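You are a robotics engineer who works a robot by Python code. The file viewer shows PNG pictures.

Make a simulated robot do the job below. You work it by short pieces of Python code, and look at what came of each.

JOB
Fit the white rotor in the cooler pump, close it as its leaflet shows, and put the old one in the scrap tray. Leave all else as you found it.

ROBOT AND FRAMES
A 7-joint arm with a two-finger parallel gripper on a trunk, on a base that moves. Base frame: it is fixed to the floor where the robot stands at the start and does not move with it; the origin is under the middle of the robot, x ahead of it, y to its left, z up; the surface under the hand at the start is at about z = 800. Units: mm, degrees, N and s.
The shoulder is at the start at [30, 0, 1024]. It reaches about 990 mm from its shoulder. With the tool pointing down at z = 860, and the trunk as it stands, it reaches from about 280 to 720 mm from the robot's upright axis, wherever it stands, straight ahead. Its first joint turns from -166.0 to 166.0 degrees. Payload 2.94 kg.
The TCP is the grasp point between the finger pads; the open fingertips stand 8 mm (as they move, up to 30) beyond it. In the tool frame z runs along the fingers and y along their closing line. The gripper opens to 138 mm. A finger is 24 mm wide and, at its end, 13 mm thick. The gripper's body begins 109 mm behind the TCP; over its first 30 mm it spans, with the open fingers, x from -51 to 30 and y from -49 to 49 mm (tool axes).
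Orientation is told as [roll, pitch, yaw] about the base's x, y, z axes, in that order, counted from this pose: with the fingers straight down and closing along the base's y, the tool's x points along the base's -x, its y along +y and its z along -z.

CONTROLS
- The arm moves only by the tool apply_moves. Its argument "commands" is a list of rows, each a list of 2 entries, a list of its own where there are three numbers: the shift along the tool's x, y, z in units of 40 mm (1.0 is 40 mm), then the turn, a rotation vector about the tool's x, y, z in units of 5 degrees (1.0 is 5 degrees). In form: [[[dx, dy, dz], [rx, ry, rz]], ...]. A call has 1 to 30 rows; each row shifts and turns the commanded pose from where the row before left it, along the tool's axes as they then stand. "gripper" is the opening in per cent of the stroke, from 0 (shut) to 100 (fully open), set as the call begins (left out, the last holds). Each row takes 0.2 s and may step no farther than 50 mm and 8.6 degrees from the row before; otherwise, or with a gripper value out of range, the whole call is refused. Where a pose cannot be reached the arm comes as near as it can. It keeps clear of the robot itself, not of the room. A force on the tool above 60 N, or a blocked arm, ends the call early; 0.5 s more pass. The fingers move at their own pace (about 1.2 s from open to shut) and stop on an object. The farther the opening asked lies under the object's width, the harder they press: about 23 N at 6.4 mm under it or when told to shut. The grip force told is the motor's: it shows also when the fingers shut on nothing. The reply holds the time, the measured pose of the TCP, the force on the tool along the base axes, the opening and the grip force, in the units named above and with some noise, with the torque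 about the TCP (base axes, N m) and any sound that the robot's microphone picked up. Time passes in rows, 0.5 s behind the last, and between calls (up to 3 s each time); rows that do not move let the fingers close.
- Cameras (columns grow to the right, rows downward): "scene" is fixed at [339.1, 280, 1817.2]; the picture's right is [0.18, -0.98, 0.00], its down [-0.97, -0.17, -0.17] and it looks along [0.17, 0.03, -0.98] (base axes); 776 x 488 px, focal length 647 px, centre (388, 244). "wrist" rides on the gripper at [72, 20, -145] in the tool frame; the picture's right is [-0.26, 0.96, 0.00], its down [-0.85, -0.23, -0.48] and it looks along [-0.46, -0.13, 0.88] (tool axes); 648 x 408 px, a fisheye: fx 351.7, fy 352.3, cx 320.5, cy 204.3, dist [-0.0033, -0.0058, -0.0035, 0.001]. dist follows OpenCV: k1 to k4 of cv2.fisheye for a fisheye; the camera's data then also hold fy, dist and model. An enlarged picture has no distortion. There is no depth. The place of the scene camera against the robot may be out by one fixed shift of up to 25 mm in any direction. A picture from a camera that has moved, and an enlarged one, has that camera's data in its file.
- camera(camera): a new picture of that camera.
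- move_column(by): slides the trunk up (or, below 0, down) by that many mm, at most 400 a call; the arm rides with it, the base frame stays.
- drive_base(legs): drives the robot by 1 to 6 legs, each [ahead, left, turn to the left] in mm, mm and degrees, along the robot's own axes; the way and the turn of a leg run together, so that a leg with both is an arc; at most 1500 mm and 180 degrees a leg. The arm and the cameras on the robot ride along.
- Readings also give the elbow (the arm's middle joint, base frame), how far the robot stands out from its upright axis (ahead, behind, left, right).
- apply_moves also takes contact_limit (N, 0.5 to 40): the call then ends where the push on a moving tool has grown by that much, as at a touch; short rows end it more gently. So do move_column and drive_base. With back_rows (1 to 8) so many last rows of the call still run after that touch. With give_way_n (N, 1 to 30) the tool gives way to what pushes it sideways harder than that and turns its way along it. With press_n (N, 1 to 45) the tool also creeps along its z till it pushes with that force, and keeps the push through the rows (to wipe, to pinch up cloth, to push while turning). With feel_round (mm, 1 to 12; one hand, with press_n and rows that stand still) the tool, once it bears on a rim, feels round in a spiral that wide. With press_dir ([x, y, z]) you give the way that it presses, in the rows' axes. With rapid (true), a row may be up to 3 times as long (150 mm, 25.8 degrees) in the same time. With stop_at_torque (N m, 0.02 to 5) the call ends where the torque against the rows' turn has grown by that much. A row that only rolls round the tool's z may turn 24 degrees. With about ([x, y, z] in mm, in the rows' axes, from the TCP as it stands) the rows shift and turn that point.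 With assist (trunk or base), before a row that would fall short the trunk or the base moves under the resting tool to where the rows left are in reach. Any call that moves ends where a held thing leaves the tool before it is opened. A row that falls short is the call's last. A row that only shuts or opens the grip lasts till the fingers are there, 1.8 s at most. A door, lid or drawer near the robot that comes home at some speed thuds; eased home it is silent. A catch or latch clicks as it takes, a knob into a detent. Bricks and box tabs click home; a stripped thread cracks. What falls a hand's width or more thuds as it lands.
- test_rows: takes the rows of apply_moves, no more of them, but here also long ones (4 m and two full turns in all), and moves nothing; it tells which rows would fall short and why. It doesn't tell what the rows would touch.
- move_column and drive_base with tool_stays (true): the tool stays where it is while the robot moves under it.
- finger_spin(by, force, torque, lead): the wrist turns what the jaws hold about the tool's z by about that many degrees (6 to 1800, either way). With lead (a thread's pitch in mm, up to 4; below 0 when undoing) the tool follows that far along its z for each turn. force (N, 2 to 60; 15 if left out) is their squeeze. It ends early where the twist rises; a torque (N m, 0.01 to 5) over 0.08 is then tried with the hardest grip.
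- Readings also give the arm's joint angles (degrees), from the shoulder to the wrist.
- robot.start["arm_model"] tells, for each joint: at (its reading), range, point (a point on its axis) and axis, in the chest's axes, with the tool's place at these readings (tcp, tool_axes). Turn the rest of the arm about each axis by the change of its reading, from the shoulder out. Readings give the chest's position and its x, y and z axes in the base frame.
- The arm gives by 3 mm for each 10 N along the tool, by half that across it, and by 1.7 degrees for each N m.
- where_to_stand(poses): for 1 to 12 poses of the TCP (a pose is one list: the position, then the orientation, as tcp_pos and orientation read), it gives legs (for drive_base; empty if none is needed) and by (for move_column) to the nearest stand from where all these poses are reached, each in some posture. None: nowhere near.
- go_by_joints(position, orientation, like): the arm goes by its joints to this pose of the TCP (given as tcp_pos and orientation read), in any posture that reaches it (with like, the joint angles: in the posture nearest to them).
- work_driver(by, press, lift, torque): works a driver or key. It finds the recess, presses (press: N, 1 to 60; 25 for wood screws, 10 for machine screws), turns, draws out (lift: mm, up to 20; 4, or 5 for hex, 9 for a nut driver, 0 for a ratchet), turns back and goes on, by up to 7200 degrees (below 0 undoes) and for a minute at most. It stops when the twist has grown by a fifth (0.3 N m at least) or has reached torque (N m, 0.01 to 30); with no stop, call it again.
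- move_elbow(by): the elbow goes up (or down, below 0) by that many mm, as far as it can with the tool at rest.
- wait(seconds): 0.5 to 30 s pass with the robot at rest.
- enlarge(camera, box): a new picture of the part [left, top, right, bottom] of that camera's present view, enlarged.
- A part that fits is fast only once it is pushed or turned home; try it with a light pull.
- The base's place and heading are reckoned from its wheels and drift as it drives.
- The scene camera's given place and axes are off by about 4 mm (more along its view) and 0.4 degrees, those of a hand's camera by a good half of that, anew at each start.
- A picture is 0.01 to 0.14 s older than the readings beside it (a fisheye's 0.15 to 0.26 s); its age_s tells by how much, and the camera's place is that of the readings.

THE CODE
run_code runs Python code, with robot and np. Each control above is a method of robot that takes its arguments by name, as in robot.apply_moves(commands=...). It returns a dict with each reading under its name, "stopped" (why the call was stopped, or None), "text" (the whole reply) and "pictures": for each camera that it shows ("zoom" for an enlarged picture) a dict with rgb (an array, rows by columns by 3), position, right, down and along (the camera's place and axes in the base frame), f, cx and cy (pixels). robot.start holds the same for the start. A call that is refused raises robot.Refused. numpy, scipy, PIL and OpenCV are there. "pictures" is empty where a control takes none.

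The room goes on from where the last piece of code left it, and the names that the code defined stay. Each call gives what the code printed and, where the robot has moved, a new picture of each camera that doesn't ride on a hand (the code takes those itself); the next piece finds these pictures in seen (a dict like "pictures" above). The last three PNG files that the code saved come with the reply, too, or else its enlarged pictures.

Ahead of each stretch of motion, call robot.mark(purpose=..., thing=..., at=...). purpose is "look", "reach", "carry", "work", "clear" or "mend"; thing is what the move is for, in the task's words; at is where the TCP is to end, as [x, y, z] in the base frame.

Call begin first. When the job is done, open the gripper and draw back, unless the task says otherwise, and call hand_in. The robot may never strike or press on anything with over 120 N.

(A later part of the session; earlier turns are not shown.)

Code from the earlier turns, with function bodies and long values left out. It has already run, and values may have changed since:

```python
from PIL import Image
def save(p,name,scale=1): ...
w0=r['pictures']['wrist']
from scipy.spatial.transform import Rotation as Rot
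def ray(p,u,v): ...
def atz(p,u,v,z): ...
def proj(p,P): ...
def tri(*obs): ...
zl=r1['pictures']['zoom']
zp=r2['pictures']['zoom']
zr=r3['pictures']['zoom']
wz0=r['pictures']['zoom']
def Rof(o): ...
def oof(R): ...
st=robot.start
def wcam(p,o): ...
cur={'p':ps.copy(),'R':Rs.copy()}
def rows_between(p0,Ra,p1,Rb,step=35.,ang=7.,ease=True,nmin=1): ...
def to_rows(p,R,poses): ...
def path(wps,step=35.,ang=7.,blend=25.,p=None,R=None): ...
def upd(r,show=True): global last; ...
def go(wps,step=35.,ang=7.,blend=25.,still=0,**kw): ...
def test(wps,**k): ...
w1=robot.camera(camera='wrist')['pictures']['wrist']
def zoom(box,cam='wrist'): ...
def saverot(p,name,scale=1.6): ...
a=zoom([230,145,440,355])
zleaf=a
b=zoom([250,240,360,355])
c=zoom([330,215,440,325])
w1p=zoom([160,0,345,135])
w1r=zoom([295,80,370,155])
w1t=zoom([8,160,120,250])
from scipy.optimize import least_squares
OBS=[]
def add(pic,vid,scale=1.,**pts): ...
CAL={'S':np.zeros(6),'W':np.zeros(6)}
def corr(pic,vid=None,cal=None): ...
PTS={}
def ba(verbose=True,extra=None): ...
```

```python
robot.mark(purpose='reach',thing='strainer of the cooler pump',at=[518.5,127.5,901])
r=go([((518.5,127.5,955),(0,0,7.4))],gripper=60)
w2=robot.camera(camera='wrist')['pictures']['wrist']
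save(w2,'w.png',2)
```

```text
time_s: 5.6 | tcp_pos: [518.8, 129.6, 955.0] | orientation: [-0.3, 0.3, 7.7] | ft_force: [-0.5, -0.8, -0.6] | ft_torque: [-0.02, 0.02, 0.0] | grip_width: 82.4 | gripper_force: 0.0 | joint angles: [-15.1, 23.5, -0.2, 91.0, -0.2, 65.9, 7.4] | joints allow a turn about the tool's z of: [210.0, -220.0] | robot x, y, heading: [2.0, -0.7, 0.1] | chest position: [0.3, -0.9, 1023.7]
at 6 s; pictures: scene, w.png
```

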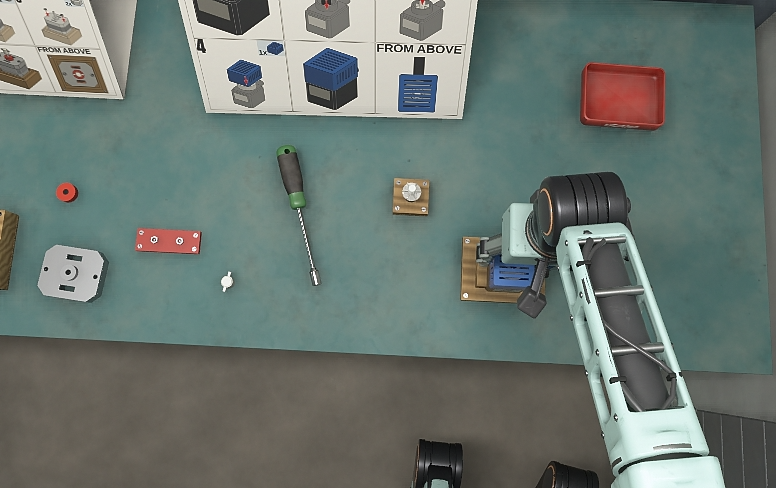

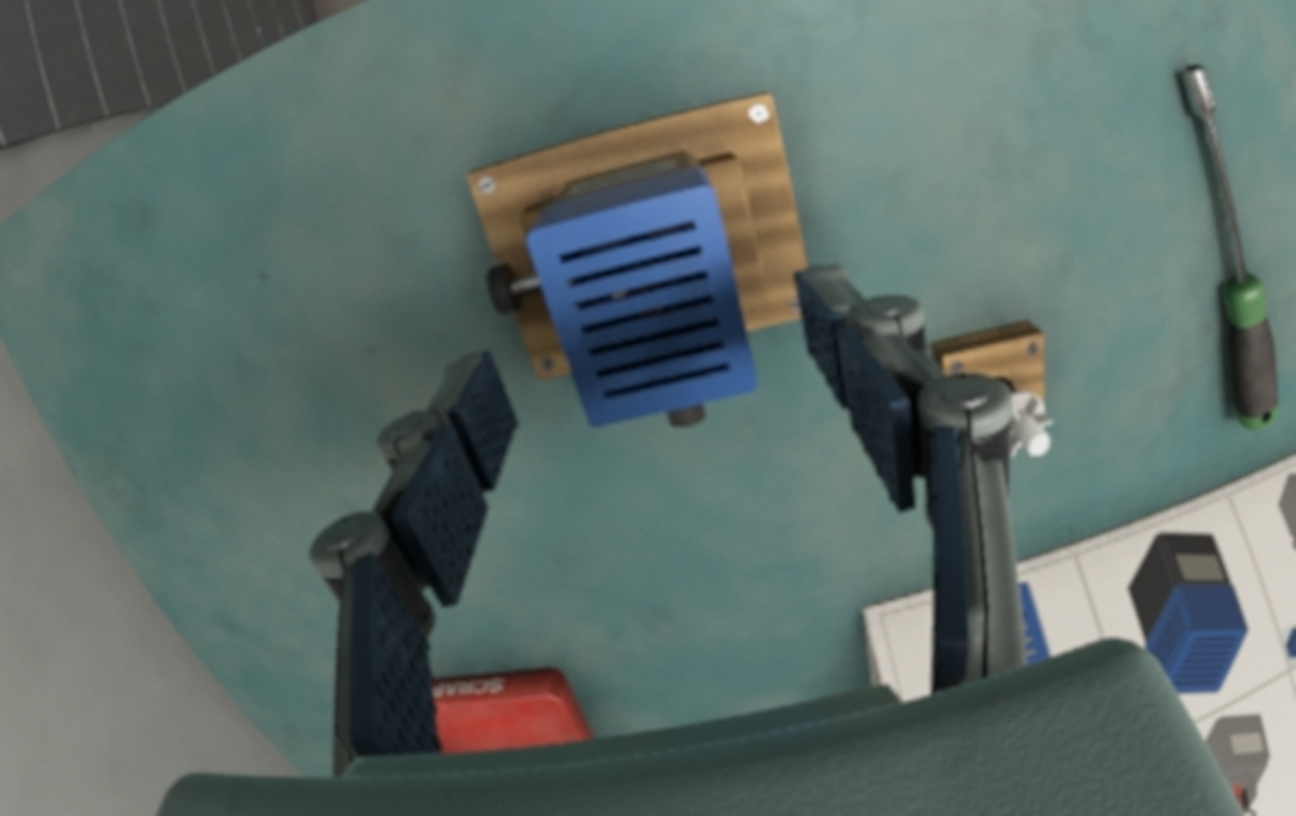

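```python
w2p=zoom([225,35,415,225]);save(w2p,'a.png',1.5)
w2r=zoom([460,155,540,235]);save(w2r,'b.png',1.5)
w2f=zoom([180,80,470,330]);save(w2f,'c.png',1.5)
pose2=(cur['p'].copy(),cur['R'].copy())
def campose(pic):
    M=np.array([pic['right'],pic['down'],pic['along']]).T
    U,_,Vt=np.linalg.svd(M);M=U@Vt
    return M,np.array(pic['position'])
for pic,(p,o) in [(w0,(st['tcp_pos'],st['orientation'])),(w1,([484.6,94.1,999.6],[14,-44,38.8])),(w2,(r['tcp_pos'],r['orientation']))]:
    M,c=campose(pic);R=Rof(o);print(R.T@(c-p),Rot.from_matrix(R.T@M).as_rotvec(degrees=True))
print(w2['position'],w2p['position'],w2r['position'])
```

```text
[  70.65   20.5  -144.42] [-19.8  -26.04 102.72]
[  69.92   19.89 -145.58] [-19.84 -26.   102.77]
[  70.76   19.6  -145.04] [-19.81 -26.   102.79]
[ 446.7  140.4 1100.3] [ 446.7  140.4 1100.3] [ 446.7  140.4 1100.3]
at 6 s; pictures: a.png, b.png, c.png
```

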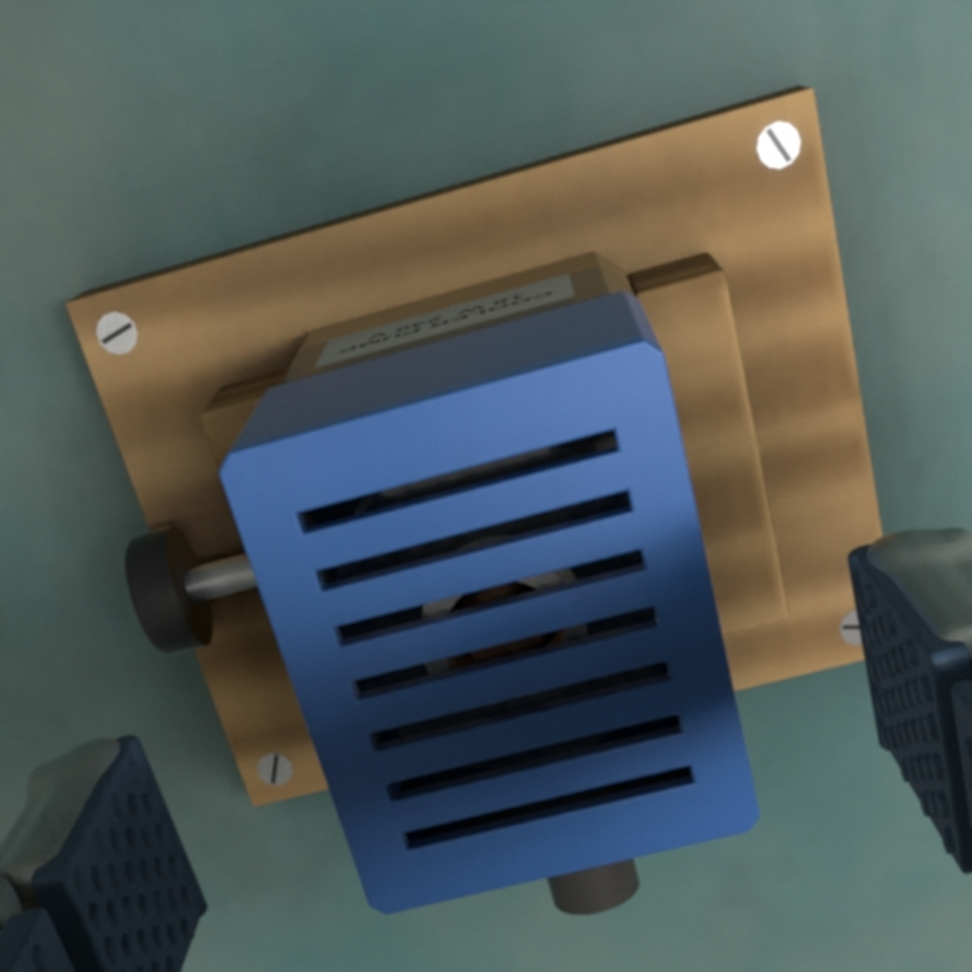

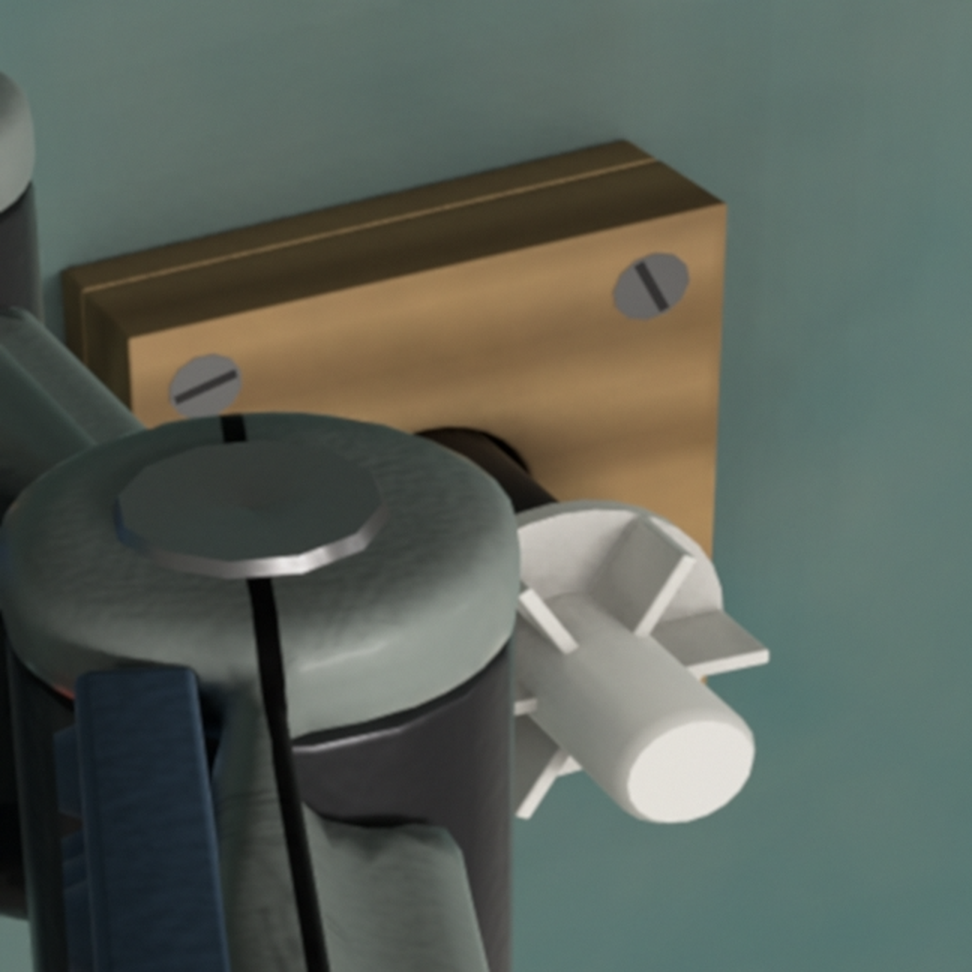

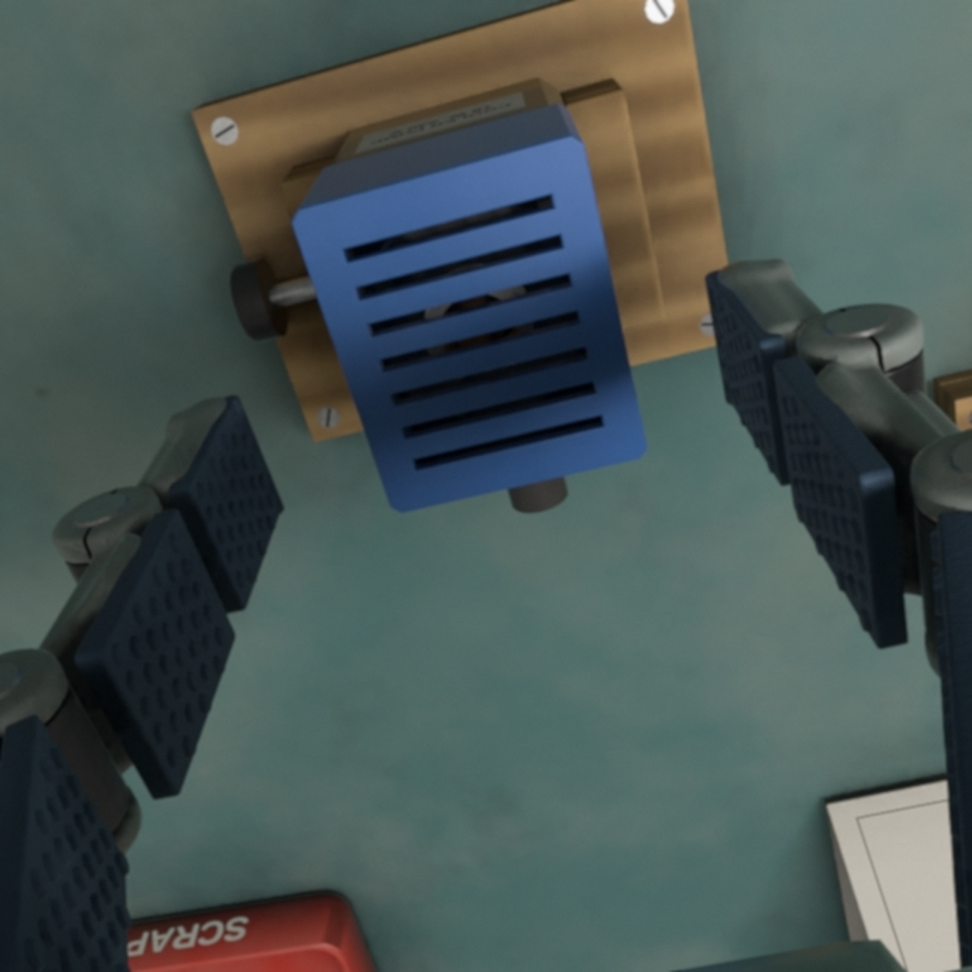

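```python
add(w2p,2,1.5,pNL=(778.5,145),pNR=(116.5,333),pFR=(275,770),bNL=(615,429),bNR=(298,514),bFL=(694,781),bFR=(408,850))
add(w2r,2,1.5,sNL=(651,286),sNR=(206,386),rot=(690,771))
ba()
c=corr(w2p,2);zt_=PTS['bNL'][2]
cs=[atz(c,u/1.5,v/1.5,zt_) for u,v in [(232,452),(645,341),(663,351),(759,819),(750,831),(386,913),(370,906),(221,470)]]
Rp=Rot.from_euler('z',7.45,degrees=True).as_matrix()
bc=np.mean([PTS[k] for k in('bNL','bNR','bFL','bFR')],0)
print('slot centre',bc,'outline centre',np.mean(cs,0))
for x in cs: print(Rp.T@(x-bc))
for a,b in(('pNL','pNR'),('bNL','bNR'),('sNL','sNR')):
    d=PTS[a]-PTS[b];print(np.degrees(np.arctan2(-d[0],d[1])),np.linalg.norm(d))
def toolplane(c,u,v,pose,axis,val):
    o,d=ray(c,u,v);p,R=pose;o=R.T@(o-p);d=R.T@d
    return o+d*(val-o[axis])/d[axis]
for c in (corr(w2f,2),w2f):
  for (u,v),y in [((235,396),-41.2),((283,508),-41.2),((243,607),-41.2),((707,275),41.2),((727,398),41.2),((779,483),41.2)]:
    print(toolplane(c,u/1.5,v/1.5,pose2,1,y),toolplane(c,u/1.5,v/1.5,pose2,2,25))
```

```text
rms px 0.46774266851439245 max 2.66824170224686 ('rot', 0)
S [ -1.84 -15.19   7.59  -0.03   0.15  -0.13] [3.37 3.36 3.64 0.18 0.18 0.11]
W [-3.27 -2.02 -1.36  0.01 -0.01  0.1 ] [1.42 1.99 0.92 0.12 0.11 0.08]
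0 [-0.03 -0.   -0.03 -0.01  0.02 -0.  ] 
1 [ 0.06 -0.19  0.1   0.03 -0.01  0.02] 
2 [-0.1   0.14 -0.08 -0.02 -0.01 -0.01] 
bFL [542.18 151.98 896.29] [1.4  1.63 1.53]
bFR [547.67 110.54 896.27] [1.4  1.65 1.53]
bNL [492.12 145.61 896.27] [1.34 1.61 1.53]
bNR [497.49 104.03 896.26] [1.34 1.62 1.52]
lL [691.17 645.   804.98] [2.17 2.87 2.14]
lR [755.05 230.27 804.99] [2.08 1.91 2.13]
pFR [569.62  76.08 811.56] [1.47 1.68 1.58]
pNL [469.69 180.06 811.57] [1.37 1.63 1.58]
pNR [484.5   65.06 811.55] [1.38 1.66 1.58]
rot [609.65 290.55 865.16] [1.58 1.75 1.72]
sFR [632.86 272.28 817.77] [1.63 1.78 1.77]
sNL [585.95 308.64 817.8 ] [1.55 1.79 1.77]
sNR [591.27 267.06 817.77] [1.54 1.74 1.76]
slot centre [519.87 128.04 896.27] outline centre [519.79 128.07 896.27]
[-34.94 -26.43  -0.  ]
[-34.68  26.96  -0.  ]
[-32.95  28.84  -0.  ]
[33.26 28.47 -0.  ]
[34.8  26.89 -0.  ]
[ 34.39 -26.98  -0.  ]
[ 32.67 -28.89  -0.  ]
[-33.15 -28.55  -0.  ]
7.342606173232335 115.9502837446515
7.369430265752621 41.92563856338008
7.291398392966012 41.91873011775448
[ 13.82 -41.2   21.87] [ 12.7  -42.29  25.  ]
[ -9.74 -41.2   22.8 ] [-10.83 -41.96  25.  ]
[ -7.43 -41.2  -11.72] [-29.76 -57.18  25.  ]
[12.06 41.2  26.18] [12.49 41.03 25.  ]
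[-11.68  41.2   27.47] [-10.45  40.85  25.  ]
[-8.54 41.2  -9.99] [-29.84  47.46  25.  ]
[  7.93 -41.2   29.83] [  9.67 -39.52  25.  ]
[-16.75 -41.2   30.92] [-13.8  -39.15  25.  ]
[-14.36 -41.2   -5.16] [-32.71 -54.31  25.  ]
[15.74 41.2   7.89] [ 9.59 43.62 25.  ]
[-5.3  41.2   8.84] [-13.29  43.47  25.  ]
[ -2.49  41.2  -24.55] [-32.61  50.08  25.  ]
at 6 s; pictures: none, as the robot has not moved
```

```python
def vert(c,u,v,xy):
    o,d=ray(c,u,v);t=((np.array(xy)-o[:2])@d[:2])/(d[:2]@d[:2]);return o+d*t
print('strainer bottom',vert(corr(w1p,1),525/1.5,290/1.5,cs[0][:2]))
robot.mark(purpose='reach',thing='strainer of the cooler pump',at=[519.7,128,897])
r=go([((519.7,128,897),(0,0,7.35))],step=15)
r=upd(robot.apply_moves(commands=[[[0,0,0],[0,0,0]]],gripper=34))
w3=robot.camera(camera='wrist')['pictures']['wrist']
w3f=zoom([190,60,470,340]);save(w3f,'c.png',1.5)
PAIRS=[(w0,st['tcp_pos'],st['orientation']),(w1,[484.6,94.1,999.6],[14,-44,38.8]),(w2,[518.8,129.6,955.0],[-.3,.3,7.7]),(w3,r['tcp_pos'],r['orientation'])]
```

```text
strainer bottom [488.14  97.8  858.33]
time_s: 7.2 | tcp_pos: [520.3, 129.2, 895.9] | orientation: [0.4, -0.1, 7.2] | ft_force: [-0.2, 0.8, -0.6] | ft_torque: [0.0, 0.0, 0.0] | grip_width: 82.4 | gripper_force: 0.0 | joint angles: [-14.7, 26.9, -0.1, 96.0, 0.3, 56.9, 7.2] | joints allow a turn about the tool's z of: [210.0, -220.0] | robot x, y, heading: [2.0, -0.7, 0.1] | chest position: [0.3, -0.9, 1023.7]
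time_s: 8.0 | tcp_pos: [520.3, 129.1, 895.9] | orientation: [0.3, -0.1, 7.2] | ft_force: [0.4, -0.7, 0.9] | mean force: [-0.09, -0.24, 0.2] | ft_torque: [-0.01, -0.02, -0.01] | grip_width: 57.9 | gripper_force: 22.2 | joint angles: [-14.7, 26.9, -0.1, 96.0, 0.3, 56.9, 7.2] | joints allow a turn about the tool's z of: [210.0, -220.0] | robot x, y, heading: [2.0, -0.7, 0.1] | chest position: [0.3, -0.9, 1023.7]
at 8 s; pictures: scene, c.png
```

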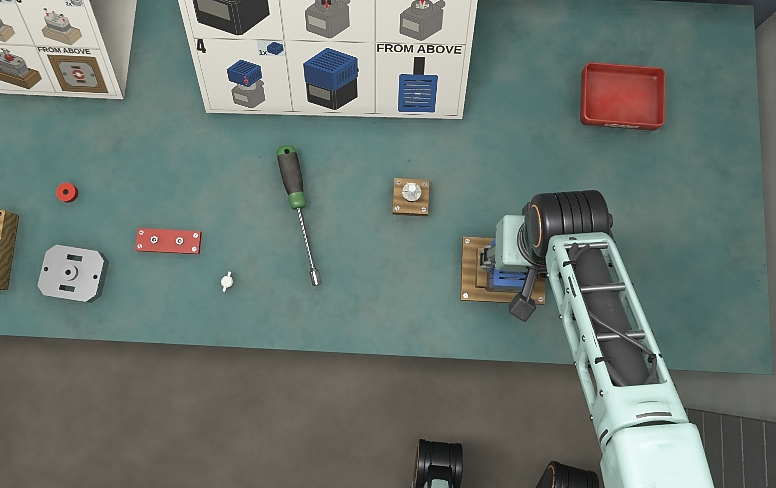

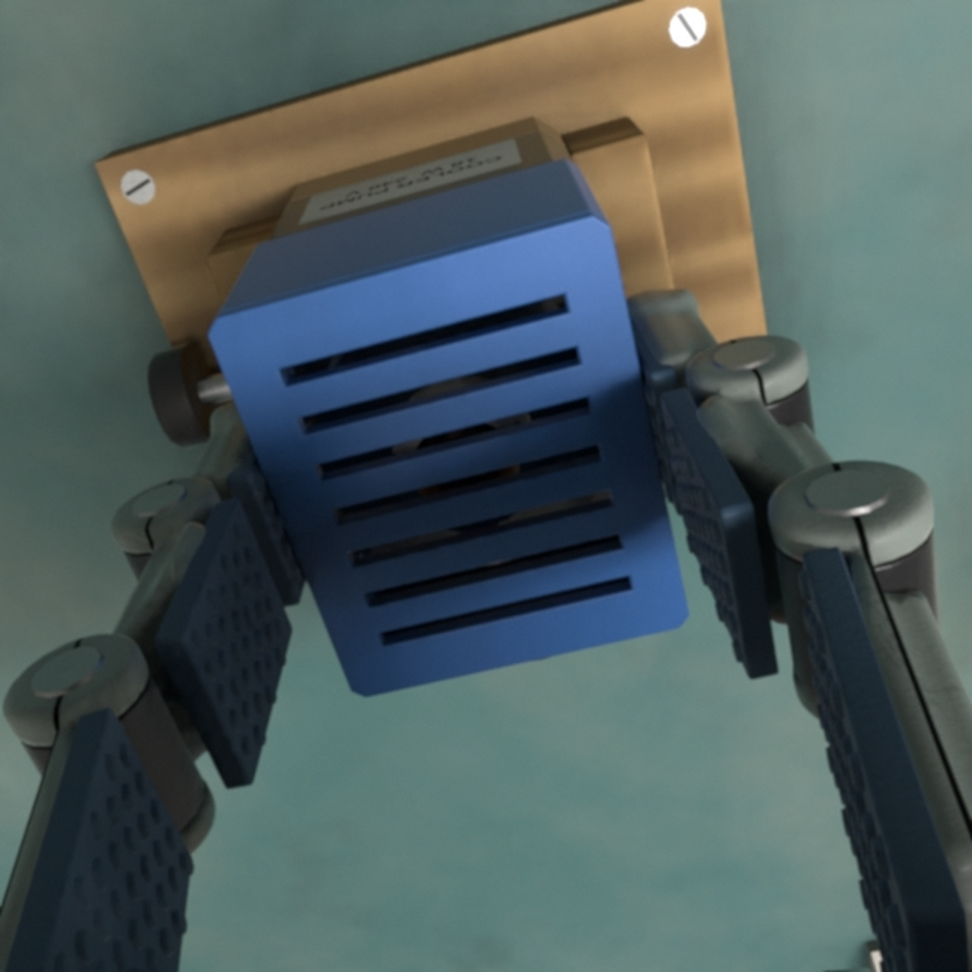

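```python
add(w3f,3,1.5,pNL=(687.5,27),pNR=(138,186.5),bNL=(566,293),bNR=(280,369),bFL=(633,588),bFR=(384,646))
strainer_grip=(cur['p'].copy(),cur['R'].copy())
def rel(ds,rv=None):
    """rows from base-frame steps (mm), no turn"""
    return [[[float(x) for x in cur['R'].T@np.array(d,float)/40],[0,0,0]] for d in ds]
Z=[[0,0,0],[0,0,0]]
robot.mark(purpose='work',thing='strainer: pull it off the pump',at=[520.3,129.1,912])
r=upd(robot.apply_moves(commands=rel([(0,0,2)]*8)))
w=zoom([190,60,470,340]);save(w,'c.png',1.5);PAIRS.append((w,r['tcp_pos'],r['orientation']))
```

```text
time_s: 9.7 | tcp_pos: [520.9, 127.5, 911.9] | orientation: [0.4, -0.1, 7.2] | ft_force: [0.1, 0.3, -0.4] | ft_torque: [0.01, -0.01, -0.01] | grip_width: 57.9 | gripper_force: 21.3 | joint angles: [-14.5, 25.7, -0.1, 94.9, 0.3, 59.1, 7.0] | joints allow a turn about the tool's z of: [210.0, -220.0] | robot x, y, heading: [2.0, -0.7, 0.1] | chest position: [0.2, -0.9, 1023.7] | heard: pop
at 10 s; pictures: scene, c.png
```

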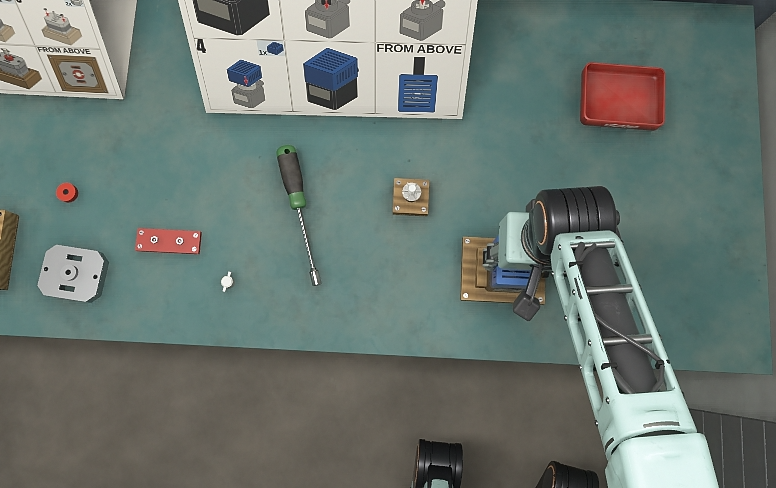

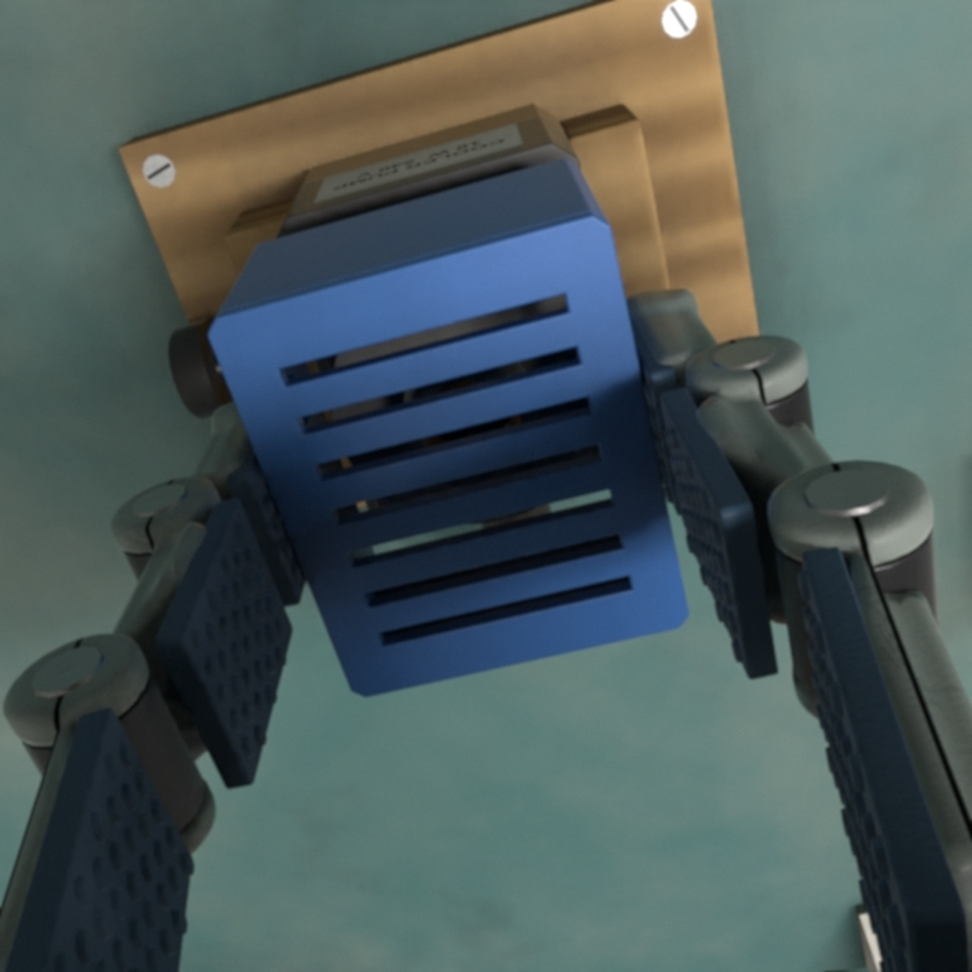

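```python
add(w,4,1.5,pNL=(679,19),pNR=(158.5,171))
robot.mark(purpose='carry',thing='strainer to the bench beside the pump',at=[535,-25,840])
r=go([((520.5,128.3,955),None),((535,-25,950),None),((535,-25,851),None)],step=25,blend=22)
r=upd(robot.apply_moves(commands=rel([(0,0,-2)]*10),contact_limit=3))
w5=zoom([190,60,470,340]);save(w5,'c.png',1.5);PAIRS.append((w5,r['tcp_pos'],r['orientation']))
w5w=robot.camera(camera='wrist')['pictures']['wrist'];save(w5w,'w.png',2)
s5=zoom([475,230,555,290],'scene');save(s5,'b.png',1.5)
```

```text
time_s: 13.0 | tcp_pos: [532.6, -25.3, 852.4] | orientation: [0.4, -0.1, 7.2] | ft_force: [0.8, -0.8, -0.6] | ft_torque: [-0.01, -0.01, 0.04] | grip_width: 57.9 | gripper_force: 22.0 | joint angles: [0.4, 30.2, -3.4, 98.9, 2.6, 50.8, -12.2] | joints allow a turn about the tool's z of: [230.0, -210.0] | robot x, y, heading: [2.0, -0.7, 0.1] | chest position: [0.3, -0.9, 1023.7]
time_s: 15.2 | tcp_pos: [534.0, -25.2, 837.6] | orientation: [0.3, 0.0, 7.2] | ft_force: [1.0, -0.4, 0.3] | ft_torque: [-0.02, -0.02, 0.02] | grip_width: 57.9 | gripper_force: 22.1 | joint angles: [0.5, 31.5, -3.3, 99.3, 2.7, 49.1, -12.3] | joints allow a turn about the tool's z of: [230.0, -210.0] | robot x, y, heading: [2.0, -0.7, 0.1] | chest position: [0.3, -0.9, 1023.7] | stopped in row 9: the force on the tool changed by as much as was asked; the commanded pose now lies on the row's line, as far along as the tool got
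at 15 s; pictures: scene, c.png, w.png, b.png
```

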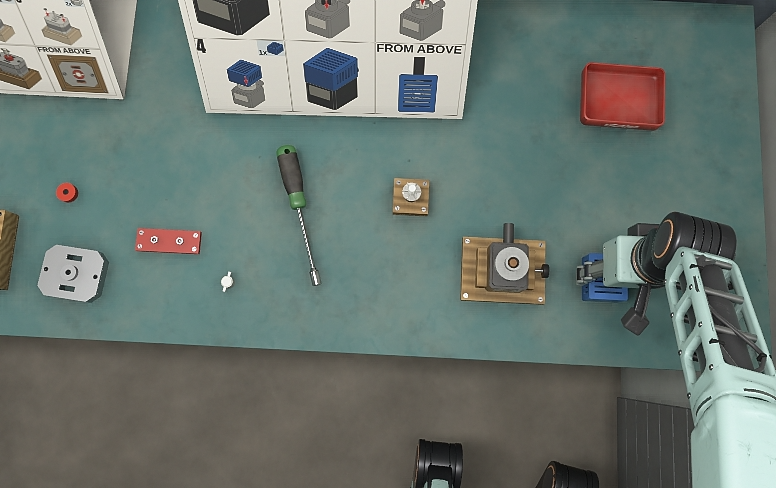

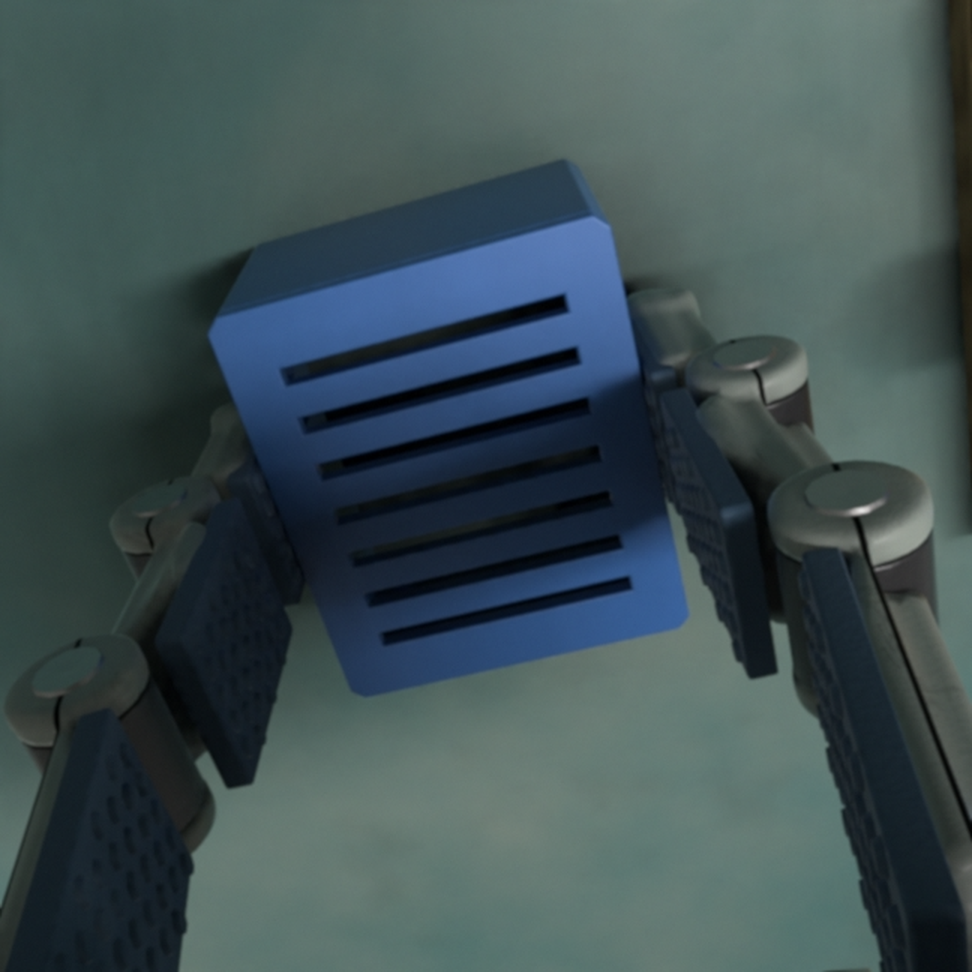

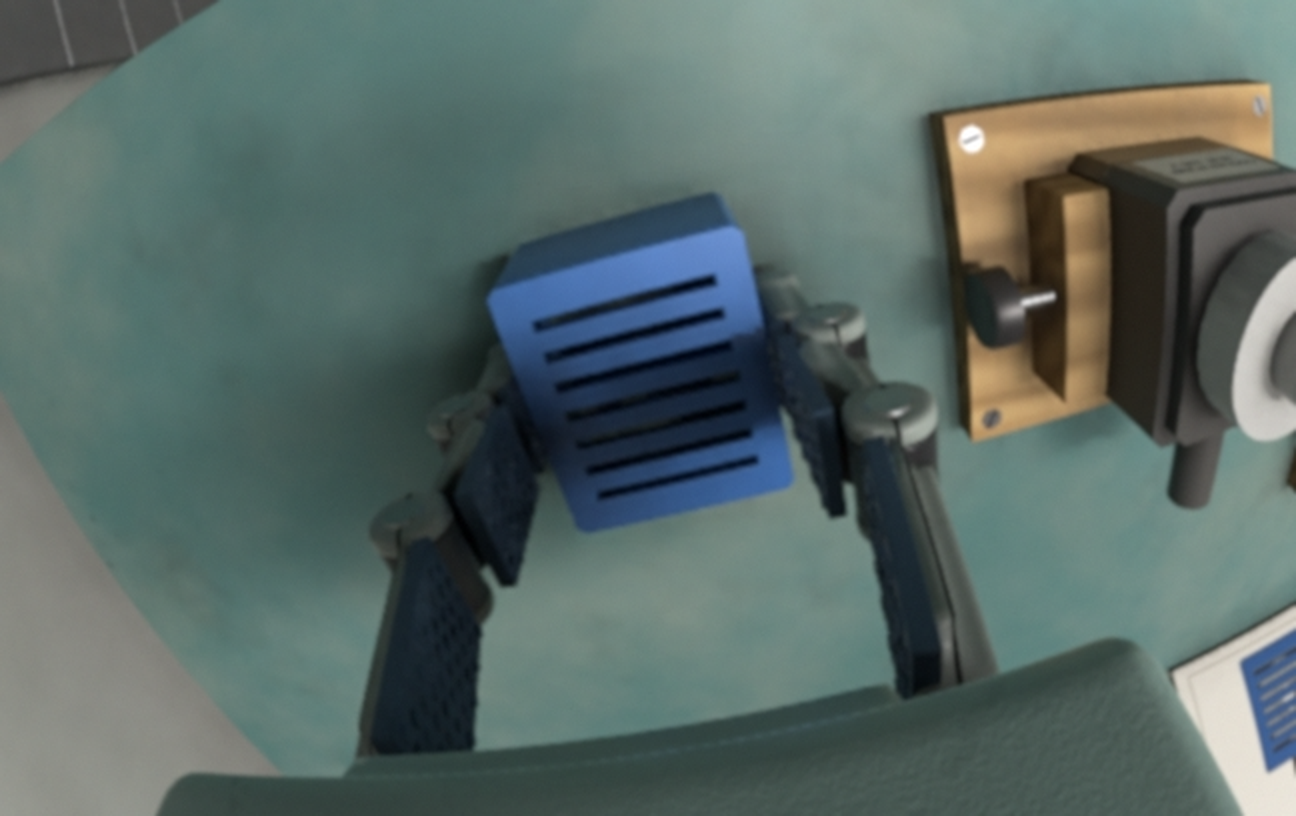

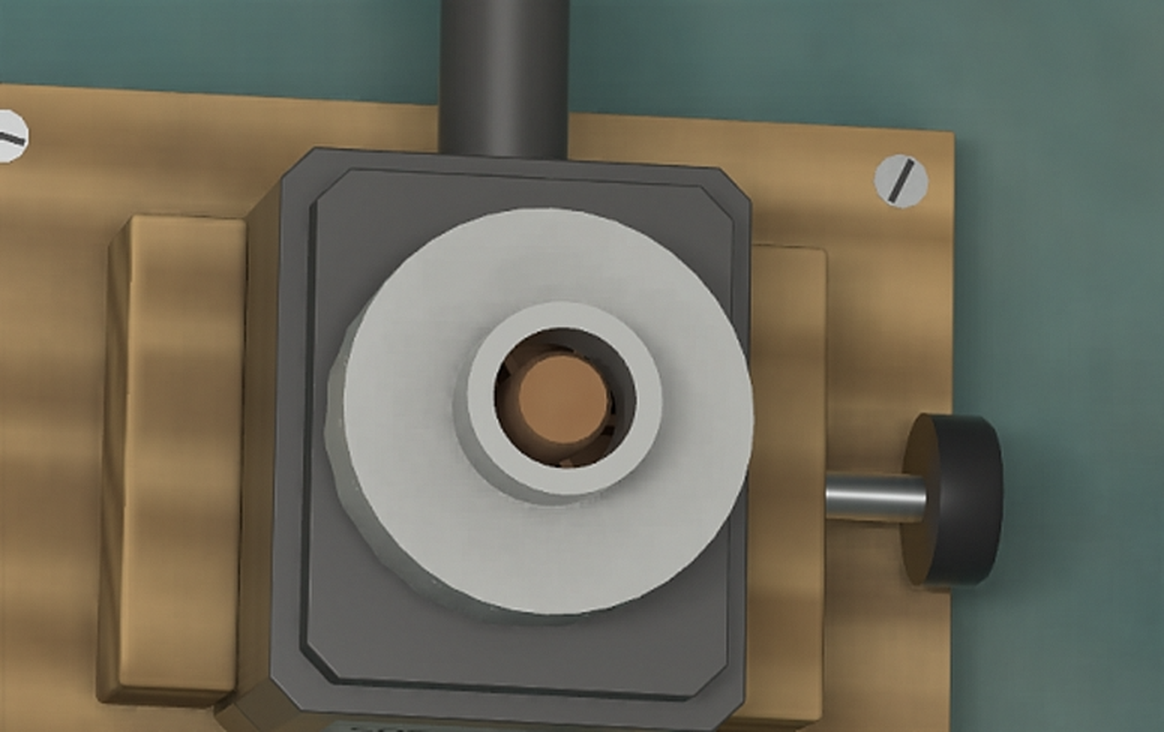

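```python
strainer_set=(cur['p'].copy(),cur['R'].copy())
w5p=zoom([460,30,648,260]);save(w5p,'a.png',1.5)
print(w5p['f'])
for pic,p,o in PAIRS:
    M,c=campose(pic);R=Rof(o);print(R.T@(c-p),Rot.from_matrix(R.T@M).as_rotvec(degrees=True))
```

```text
543.6
[  70.65   20.5  -144.42] [-19.8  -26.04 102.72]
[  69.92   19.89 -145.58] [-19.84 -26.   102.77]
[  70.76   19.6  -145.04] [-19.81 -26.   102.79]
[  72.65   18.85 -146.43] [-19.87 -26.18 102.7 ]
[  72.17   18.94 -145.9 ] [-19.97 -26.12 102.69]
[  72.93   19.45 -146.2 ] [-19.94 -26.23 102.8 ]
at 15 s; pictures: a.png
```

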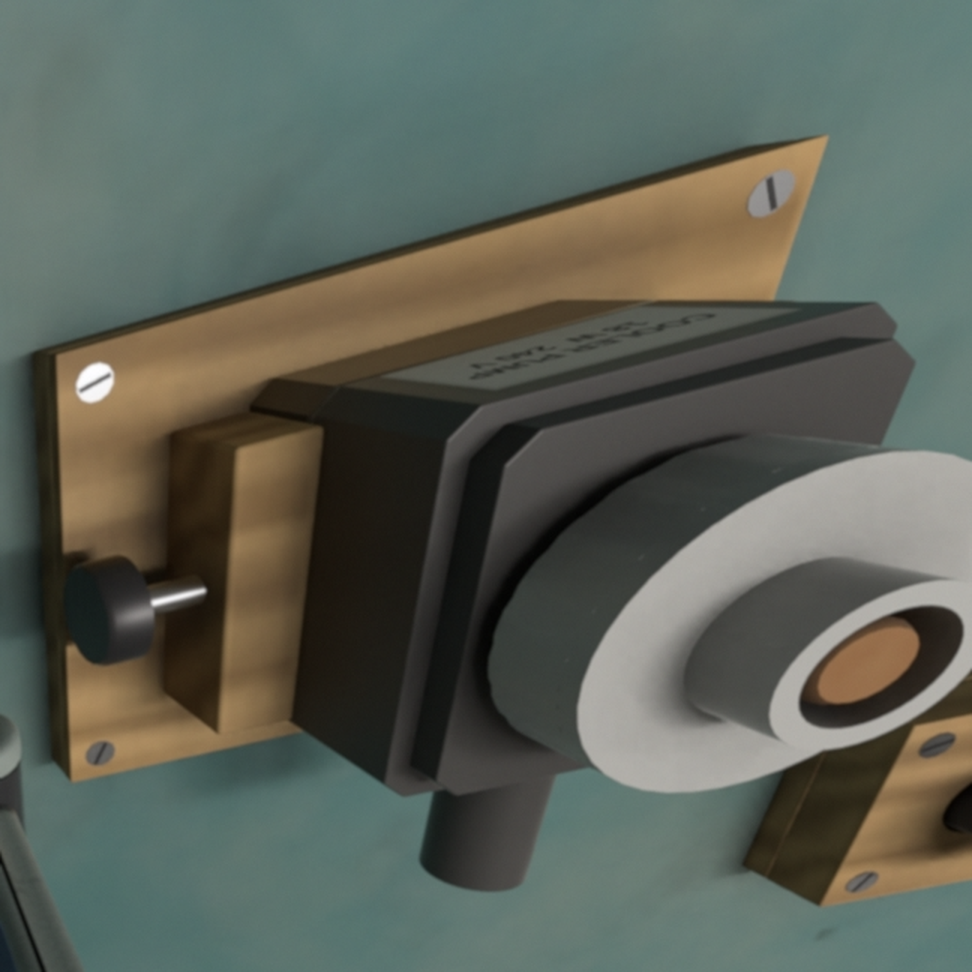

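```python
add(w5p,5,1.5,pNL=(771,193.5),pNR=(95,382.5),pFR=(100.5,753),sNR=(937,745),sFR=(861.5,882),old=(868,660),noz=(884,667),k1=(543,428),k2=(505,464),k3=(894,339),k4=(916,362),k5=(436,781),k6=(456,795),m1=(481,406),m2=(446,439),m3=(878,302))
add(s5,'S',1.5,pFR=(901.5,181),old=(563,398.5),noz=(565,398),k1=(692,695),k2=(728,664),k3=(345,676),k4=(311,642),k5=(732,219),k6=(699,185),k7=(352,169),k8=(317,200),m2=(746,701),m3=(309,710))
ba()
def circ3(obs,c0):
    """fit horizontal circle to rim pixels [(cam,u,v)]"""
    def f(x): return [np.linalg.norm(atz(c,u,v,x[2])[:2]-x[:2])-x[3] for c,u,v in obs]
    s=least_squares(f,c0);return s.x,np.abs(s.fun).max()
c5=corr(w5p,5);cs5=corr(s5)
print('cap top',circ3([(cs5,u/1.5,v/1.5) for u,v in[(548,208),(753,412),(550,614),(344,410)]]+[(c5,u/1.5,v/1.5) for u,v in[(578,710),(675,793),(905,451),(700,528),(620,607)]],[520,128,882,23]))
for uv in [(488,665),(580,515),(700,447)]:
    for z in (864,866,868,870): print(z,round(np.linalg.norm(atz(c5,uv[0]/1.5,uv[1]/1.5,z)[:2]-PTS['old'][:2]),1),end='; ')
    print()
```

```text
rms px 0.4897945346683553 max 2.657240362412722 ('rot', 0)
S [ -3.38 -14.98   6.55  -0.05   0.21  -0.08] [3.01 2.97 2.72 0.16 0.15 0.09]
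W [-2.39 -1.71 -1.12  0.14 -0.06  0.09] [1.31 1.84 0.79 0.09 0.08 0.07]
0 [ 0.06 -0.09 -0.17  0.01  0.04 -0.  ] 
1 [ 0.09 -0.19  0.07  0.01 -0.03  0.04] 
2 [-0.36 -0.04 -0.51 -0.   -0.02 -0.  ] 
3 [ 0.1   0.27  0.25 -0.03  0.01  0.  ] 
4 [-0.08 -0.25  0.02  0.03 -0.01 -0.  ] 
5 [ 0.09  0.29  0.23 -0.01  0.01 -0.03] 
bFL [541.61 152.37 896.41] [1.27 1.5  1.44]
bFR [547.09 110.91 896.41] [1.27 1.5  1.44]
bNL [491.58 146.03 896.38] [1.23 1.48 1.44]
bNR [496.93 104.4  896.39] [1.23 1.48 1.44]
k1 [490.72 103.33 863.4 ] [1.24 1.48 1.48]
k2 [495.13  99.62 863.56] [1.24 1.48 1.48]
k3 [485.44 145.04 863.94] [1.24 1.48 1.47]
k4 [488.86 149.69 863.84] [1.24 1.49 1.47]
k5 [549.52 106.66 863.1 ] [1.27 1.5  1.51]
k6 [553.05 111.18 862.96] [1.28 1.5  1.51]
lL [691.17 645.85 803.97] [1.83 2.37 1.89]
lR [754.96 230.65 803.99] [1.72 1.73 1.89]
m2 [491.98  95.63 857.49] [1.24 1.48 1.48]
m3 [481.42 147.89 858.28] [1.24 1.48 1.47]
noz [519.   128.36 890.89] [1.25 1.49 1.48]
old [518.97 128.37 889.33] [1.25 1.49 1.48]
pFR [568.77  76.27 811.83] [1.31 1.51 1.47]
pNL [469.02 180.48 811.85] [1.25 1.49 1.47]
pNR [483.68  65.38 811.85] [1.25 1.49 1.47]
rot [609.28 290.97 864.69] [1.37 1.59 1.58]
sFR [632.48 272.63 817.27] [1.39 1.6  1.59]
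sNL [585.51 309.08 817.31] [1.36 1.61 1.59]
sNR [590.83 267.47 817.29] [1.35 1.58 1.58]
cap top (array([519.21, 128.24, 880.34,  24.52]), np.float64(0.38447690864724393))
864 22.7; 866 24.2; 868 26.0; 870 27.8; 
864 21.7; 866 23.9; 868 26.0; 870 28.2; 
864 22.8; 866 23.8; 868 25.1; 870 26.5;
at 15 s; pictures: none, as the robot has not moved
```

```python
robot.mark(purpose='clear',thing='strainer',at=[534,-25,880])
r=upd(robot.apply_moves(commands=[Z],gripper=51))
robot.mark(purpose='reach',thing='cap of the cooler pump',at=[519.2,128.4,896.5])
r=go([((534,-25.2,932),None),((519.2,128.4,935),(0,0,7.3))],step=30,blend=35)
w6=zoom([190,60,470,340]);save(w6,'c.png',1.5);PAIRS.append((w6,r['tcp_pos'],r['orientation']))
w6p=zoom([255,85,385,215]);save(w6p,'a.png',1.5)
MT=Rot.from_rotvec([-19.87,-26.1,102.75],degrees=True).as_matrix();CT=np.array([71.6,19.6,-145.5])
def tcp_from_cam(pic):
    M,c=campose(pic);R=M@MT.T
    return c-R@CT,R
p,R=tcp_from_cam(w6);print(p,oof(R))
```

```text
time_s: 15.8 | tcp_pos: [534.0, -25.2, 837.6] | orientation: [0.3, 0.0, 7.2] | ft_force: [-0.5, 0.3, 0.2] | mean force: [-0.19, -0.07, -0.23] | ft_torque: [0.02, 0.0, 0.03] | grip_width: 70.7 | gripper_force: 0.0 | joint angles: [0.5, 31.5, -3.3, 99.4, 2.7, 49.1, -12.3] | joints allow a turn about the tool's z of: [230.0, -210.0] | robot x, y, heading: [2.0, -0.7, 0.1] | chest position: [0.3, -0.9, 1023.7]
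time_s: 18.6 | tcp_pos: [518.2, 129.6, 935.7] | orientation: [0.3, -0.1, 7.2] | ft_force: [0.2, 0.0, 0.2] | ft_torque: [-0.03, 0.01, 0.03] | grip_width: 70.7 | gripper_force: 0.0 | joint angles: [-14.6, 24.2, 0.3, 93.3, 0.0, 62.3, 7.7] | joints allow a turn about the tool's z of: [210.0, -220.0] | robot x, y, heading: [2.0, -0.7, 0.1] | chest position: [0.3, -0.9, 1023.7]
[517.55 131.24 935.11] [ 0.36 -0.18  7.31]
at 19 s; pictures: scene, c.png, a.png
```

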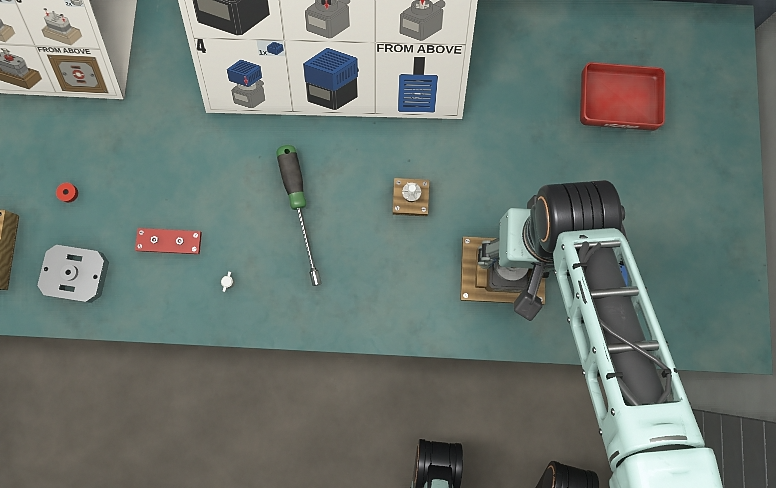

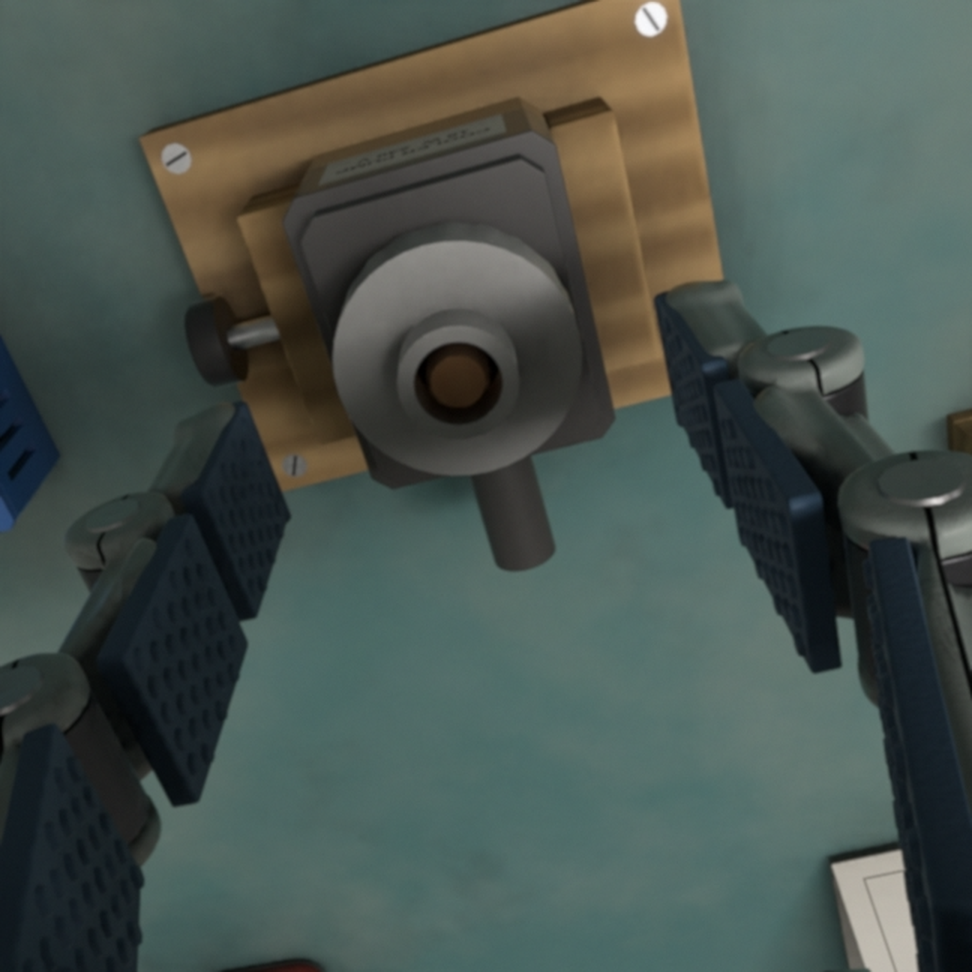

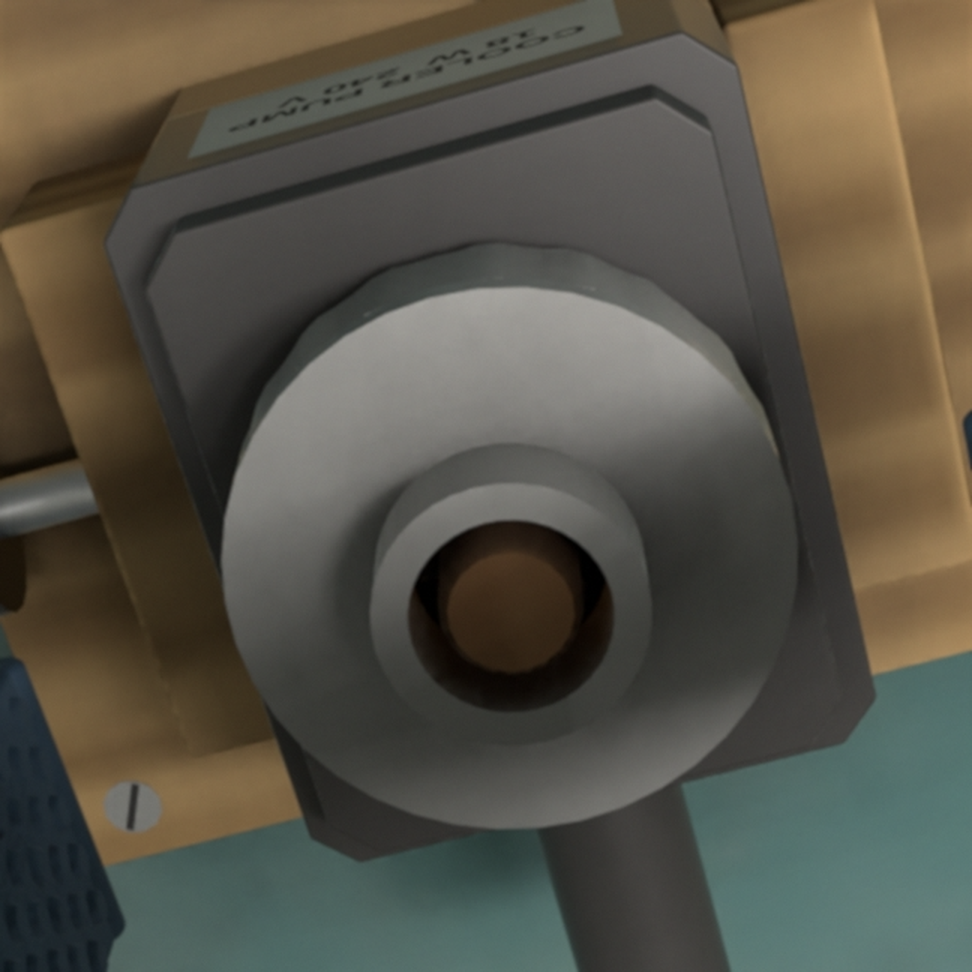

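```python
add(w6,6,1.5,pNL=(651,19),pNR=(176.5,158.5))
add(w6p,6,1.5,pFR=(133,807),noz=(510.5,616),old=(511,612),k1=(174,234),k2=(147,292),k3=(654,98),k4=(710,131),m1=(134,187),m2=(106,244),m3=(681,33))
ba(False);print({k:CAL[k] for k in CAL},PTS['noz'])
def camT_rot():
    return MT@Rot.from_rotvec(np.radians(CAL['W'][3:])).as_matrix()
def tray_(pic,u,v):
    d=camT_rot()@np.array([(u-pic['cx'])/pic['f'],(v-pic['cy'])/pic['f'],1]);return d/d[2]
def fingers(pic,wd,rn,rf,ln,lf,scale=1.5):
    D=[tray_(pic,u/scale,v/scale) for u,v in(rn,rf,ln,lf)]
    dep=wd/((D[2][1]+D[3][1]-D[0][1]-D[1][1])/2)
    P=np.array(D)*dep;print('depth',dep,'centre',P.mean(0),'\n',P)
    return P.mean(0)
fingers(w2f,82.4,(237,396),(284,508),(706,274),(727,398))
fingers(w6,70.7,(246,402),(291,517),(654,297),(676,424))
# held strainer's centre in the camera
c=corr(w3f,3);bc=np.mean([PTS[k] for k in('bNL','bNR','bFL','bFR')],0)
M=np.array([c['right'],c['down'],c['along']]).T;R=M@camT_rot().T
print('strainer top centre from camera, tool axes',R.T@(bc-c['position']),oof(R))
print('camera in tool by BA',CT+MT@CAL['W'][:3])
```

```text
{'S': array([ -2.76, -13.87,   3.58,   0.04,   0.11,  -0.13]), 'W': array([-2.37, -1.33, -1.2 ,  0.11, -0.02,  0.06]), 0: array([ 0.03, -0.14, -0.18,  0.01,  0.04, -0.01]), 1: array([ 0.13, -0.26,  0.08,  0.03, -0.02,  0.04]), 2: array([-0.17, -0.14, -0.87,  0.01,  0.01,  0.  ]), 3: array([ 0.36,  0.14,  0.16, -0.01,  0.03,  0.  ]), 4: array([ 0.09, -0.39, -0.03,  0.04,  0.01,  0.  ]), 5: array([ 0.11,  0.23,  0.16, -0.01,  0.01, -0.04]), 6: array([-1.4 ,  0.69,  0.33, -0.07, -0.13, -0.  ])} [519.25 128.73 891.04]
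depth 169.7324556817285 centre [-72.54 -17.42 169.73] 
 [[-61.01 -58.72 169.73]
 [-84.4  -58.53 169.73]
 [-60.84  23.79 169.73]
 [-83.89  23.76 169.73]]
depth 171.24957041597108 centre [-72.77 -17.52 171.25] 
 [[-61.02 -52.87 171.25]
 [-84.45 -52.88 171.25]
 [-61.09  17.98 171.25]
 [-84.53  17.67 171.25]]
strainer top centre from camera, tool axes [-73.81 -17.4  146.25] [ 0.26 -0.17  7.24]
camera in tool by BA [  73.91   17.77 -145.92]
at 19 s; pictures: none, as the robot has not moved
```

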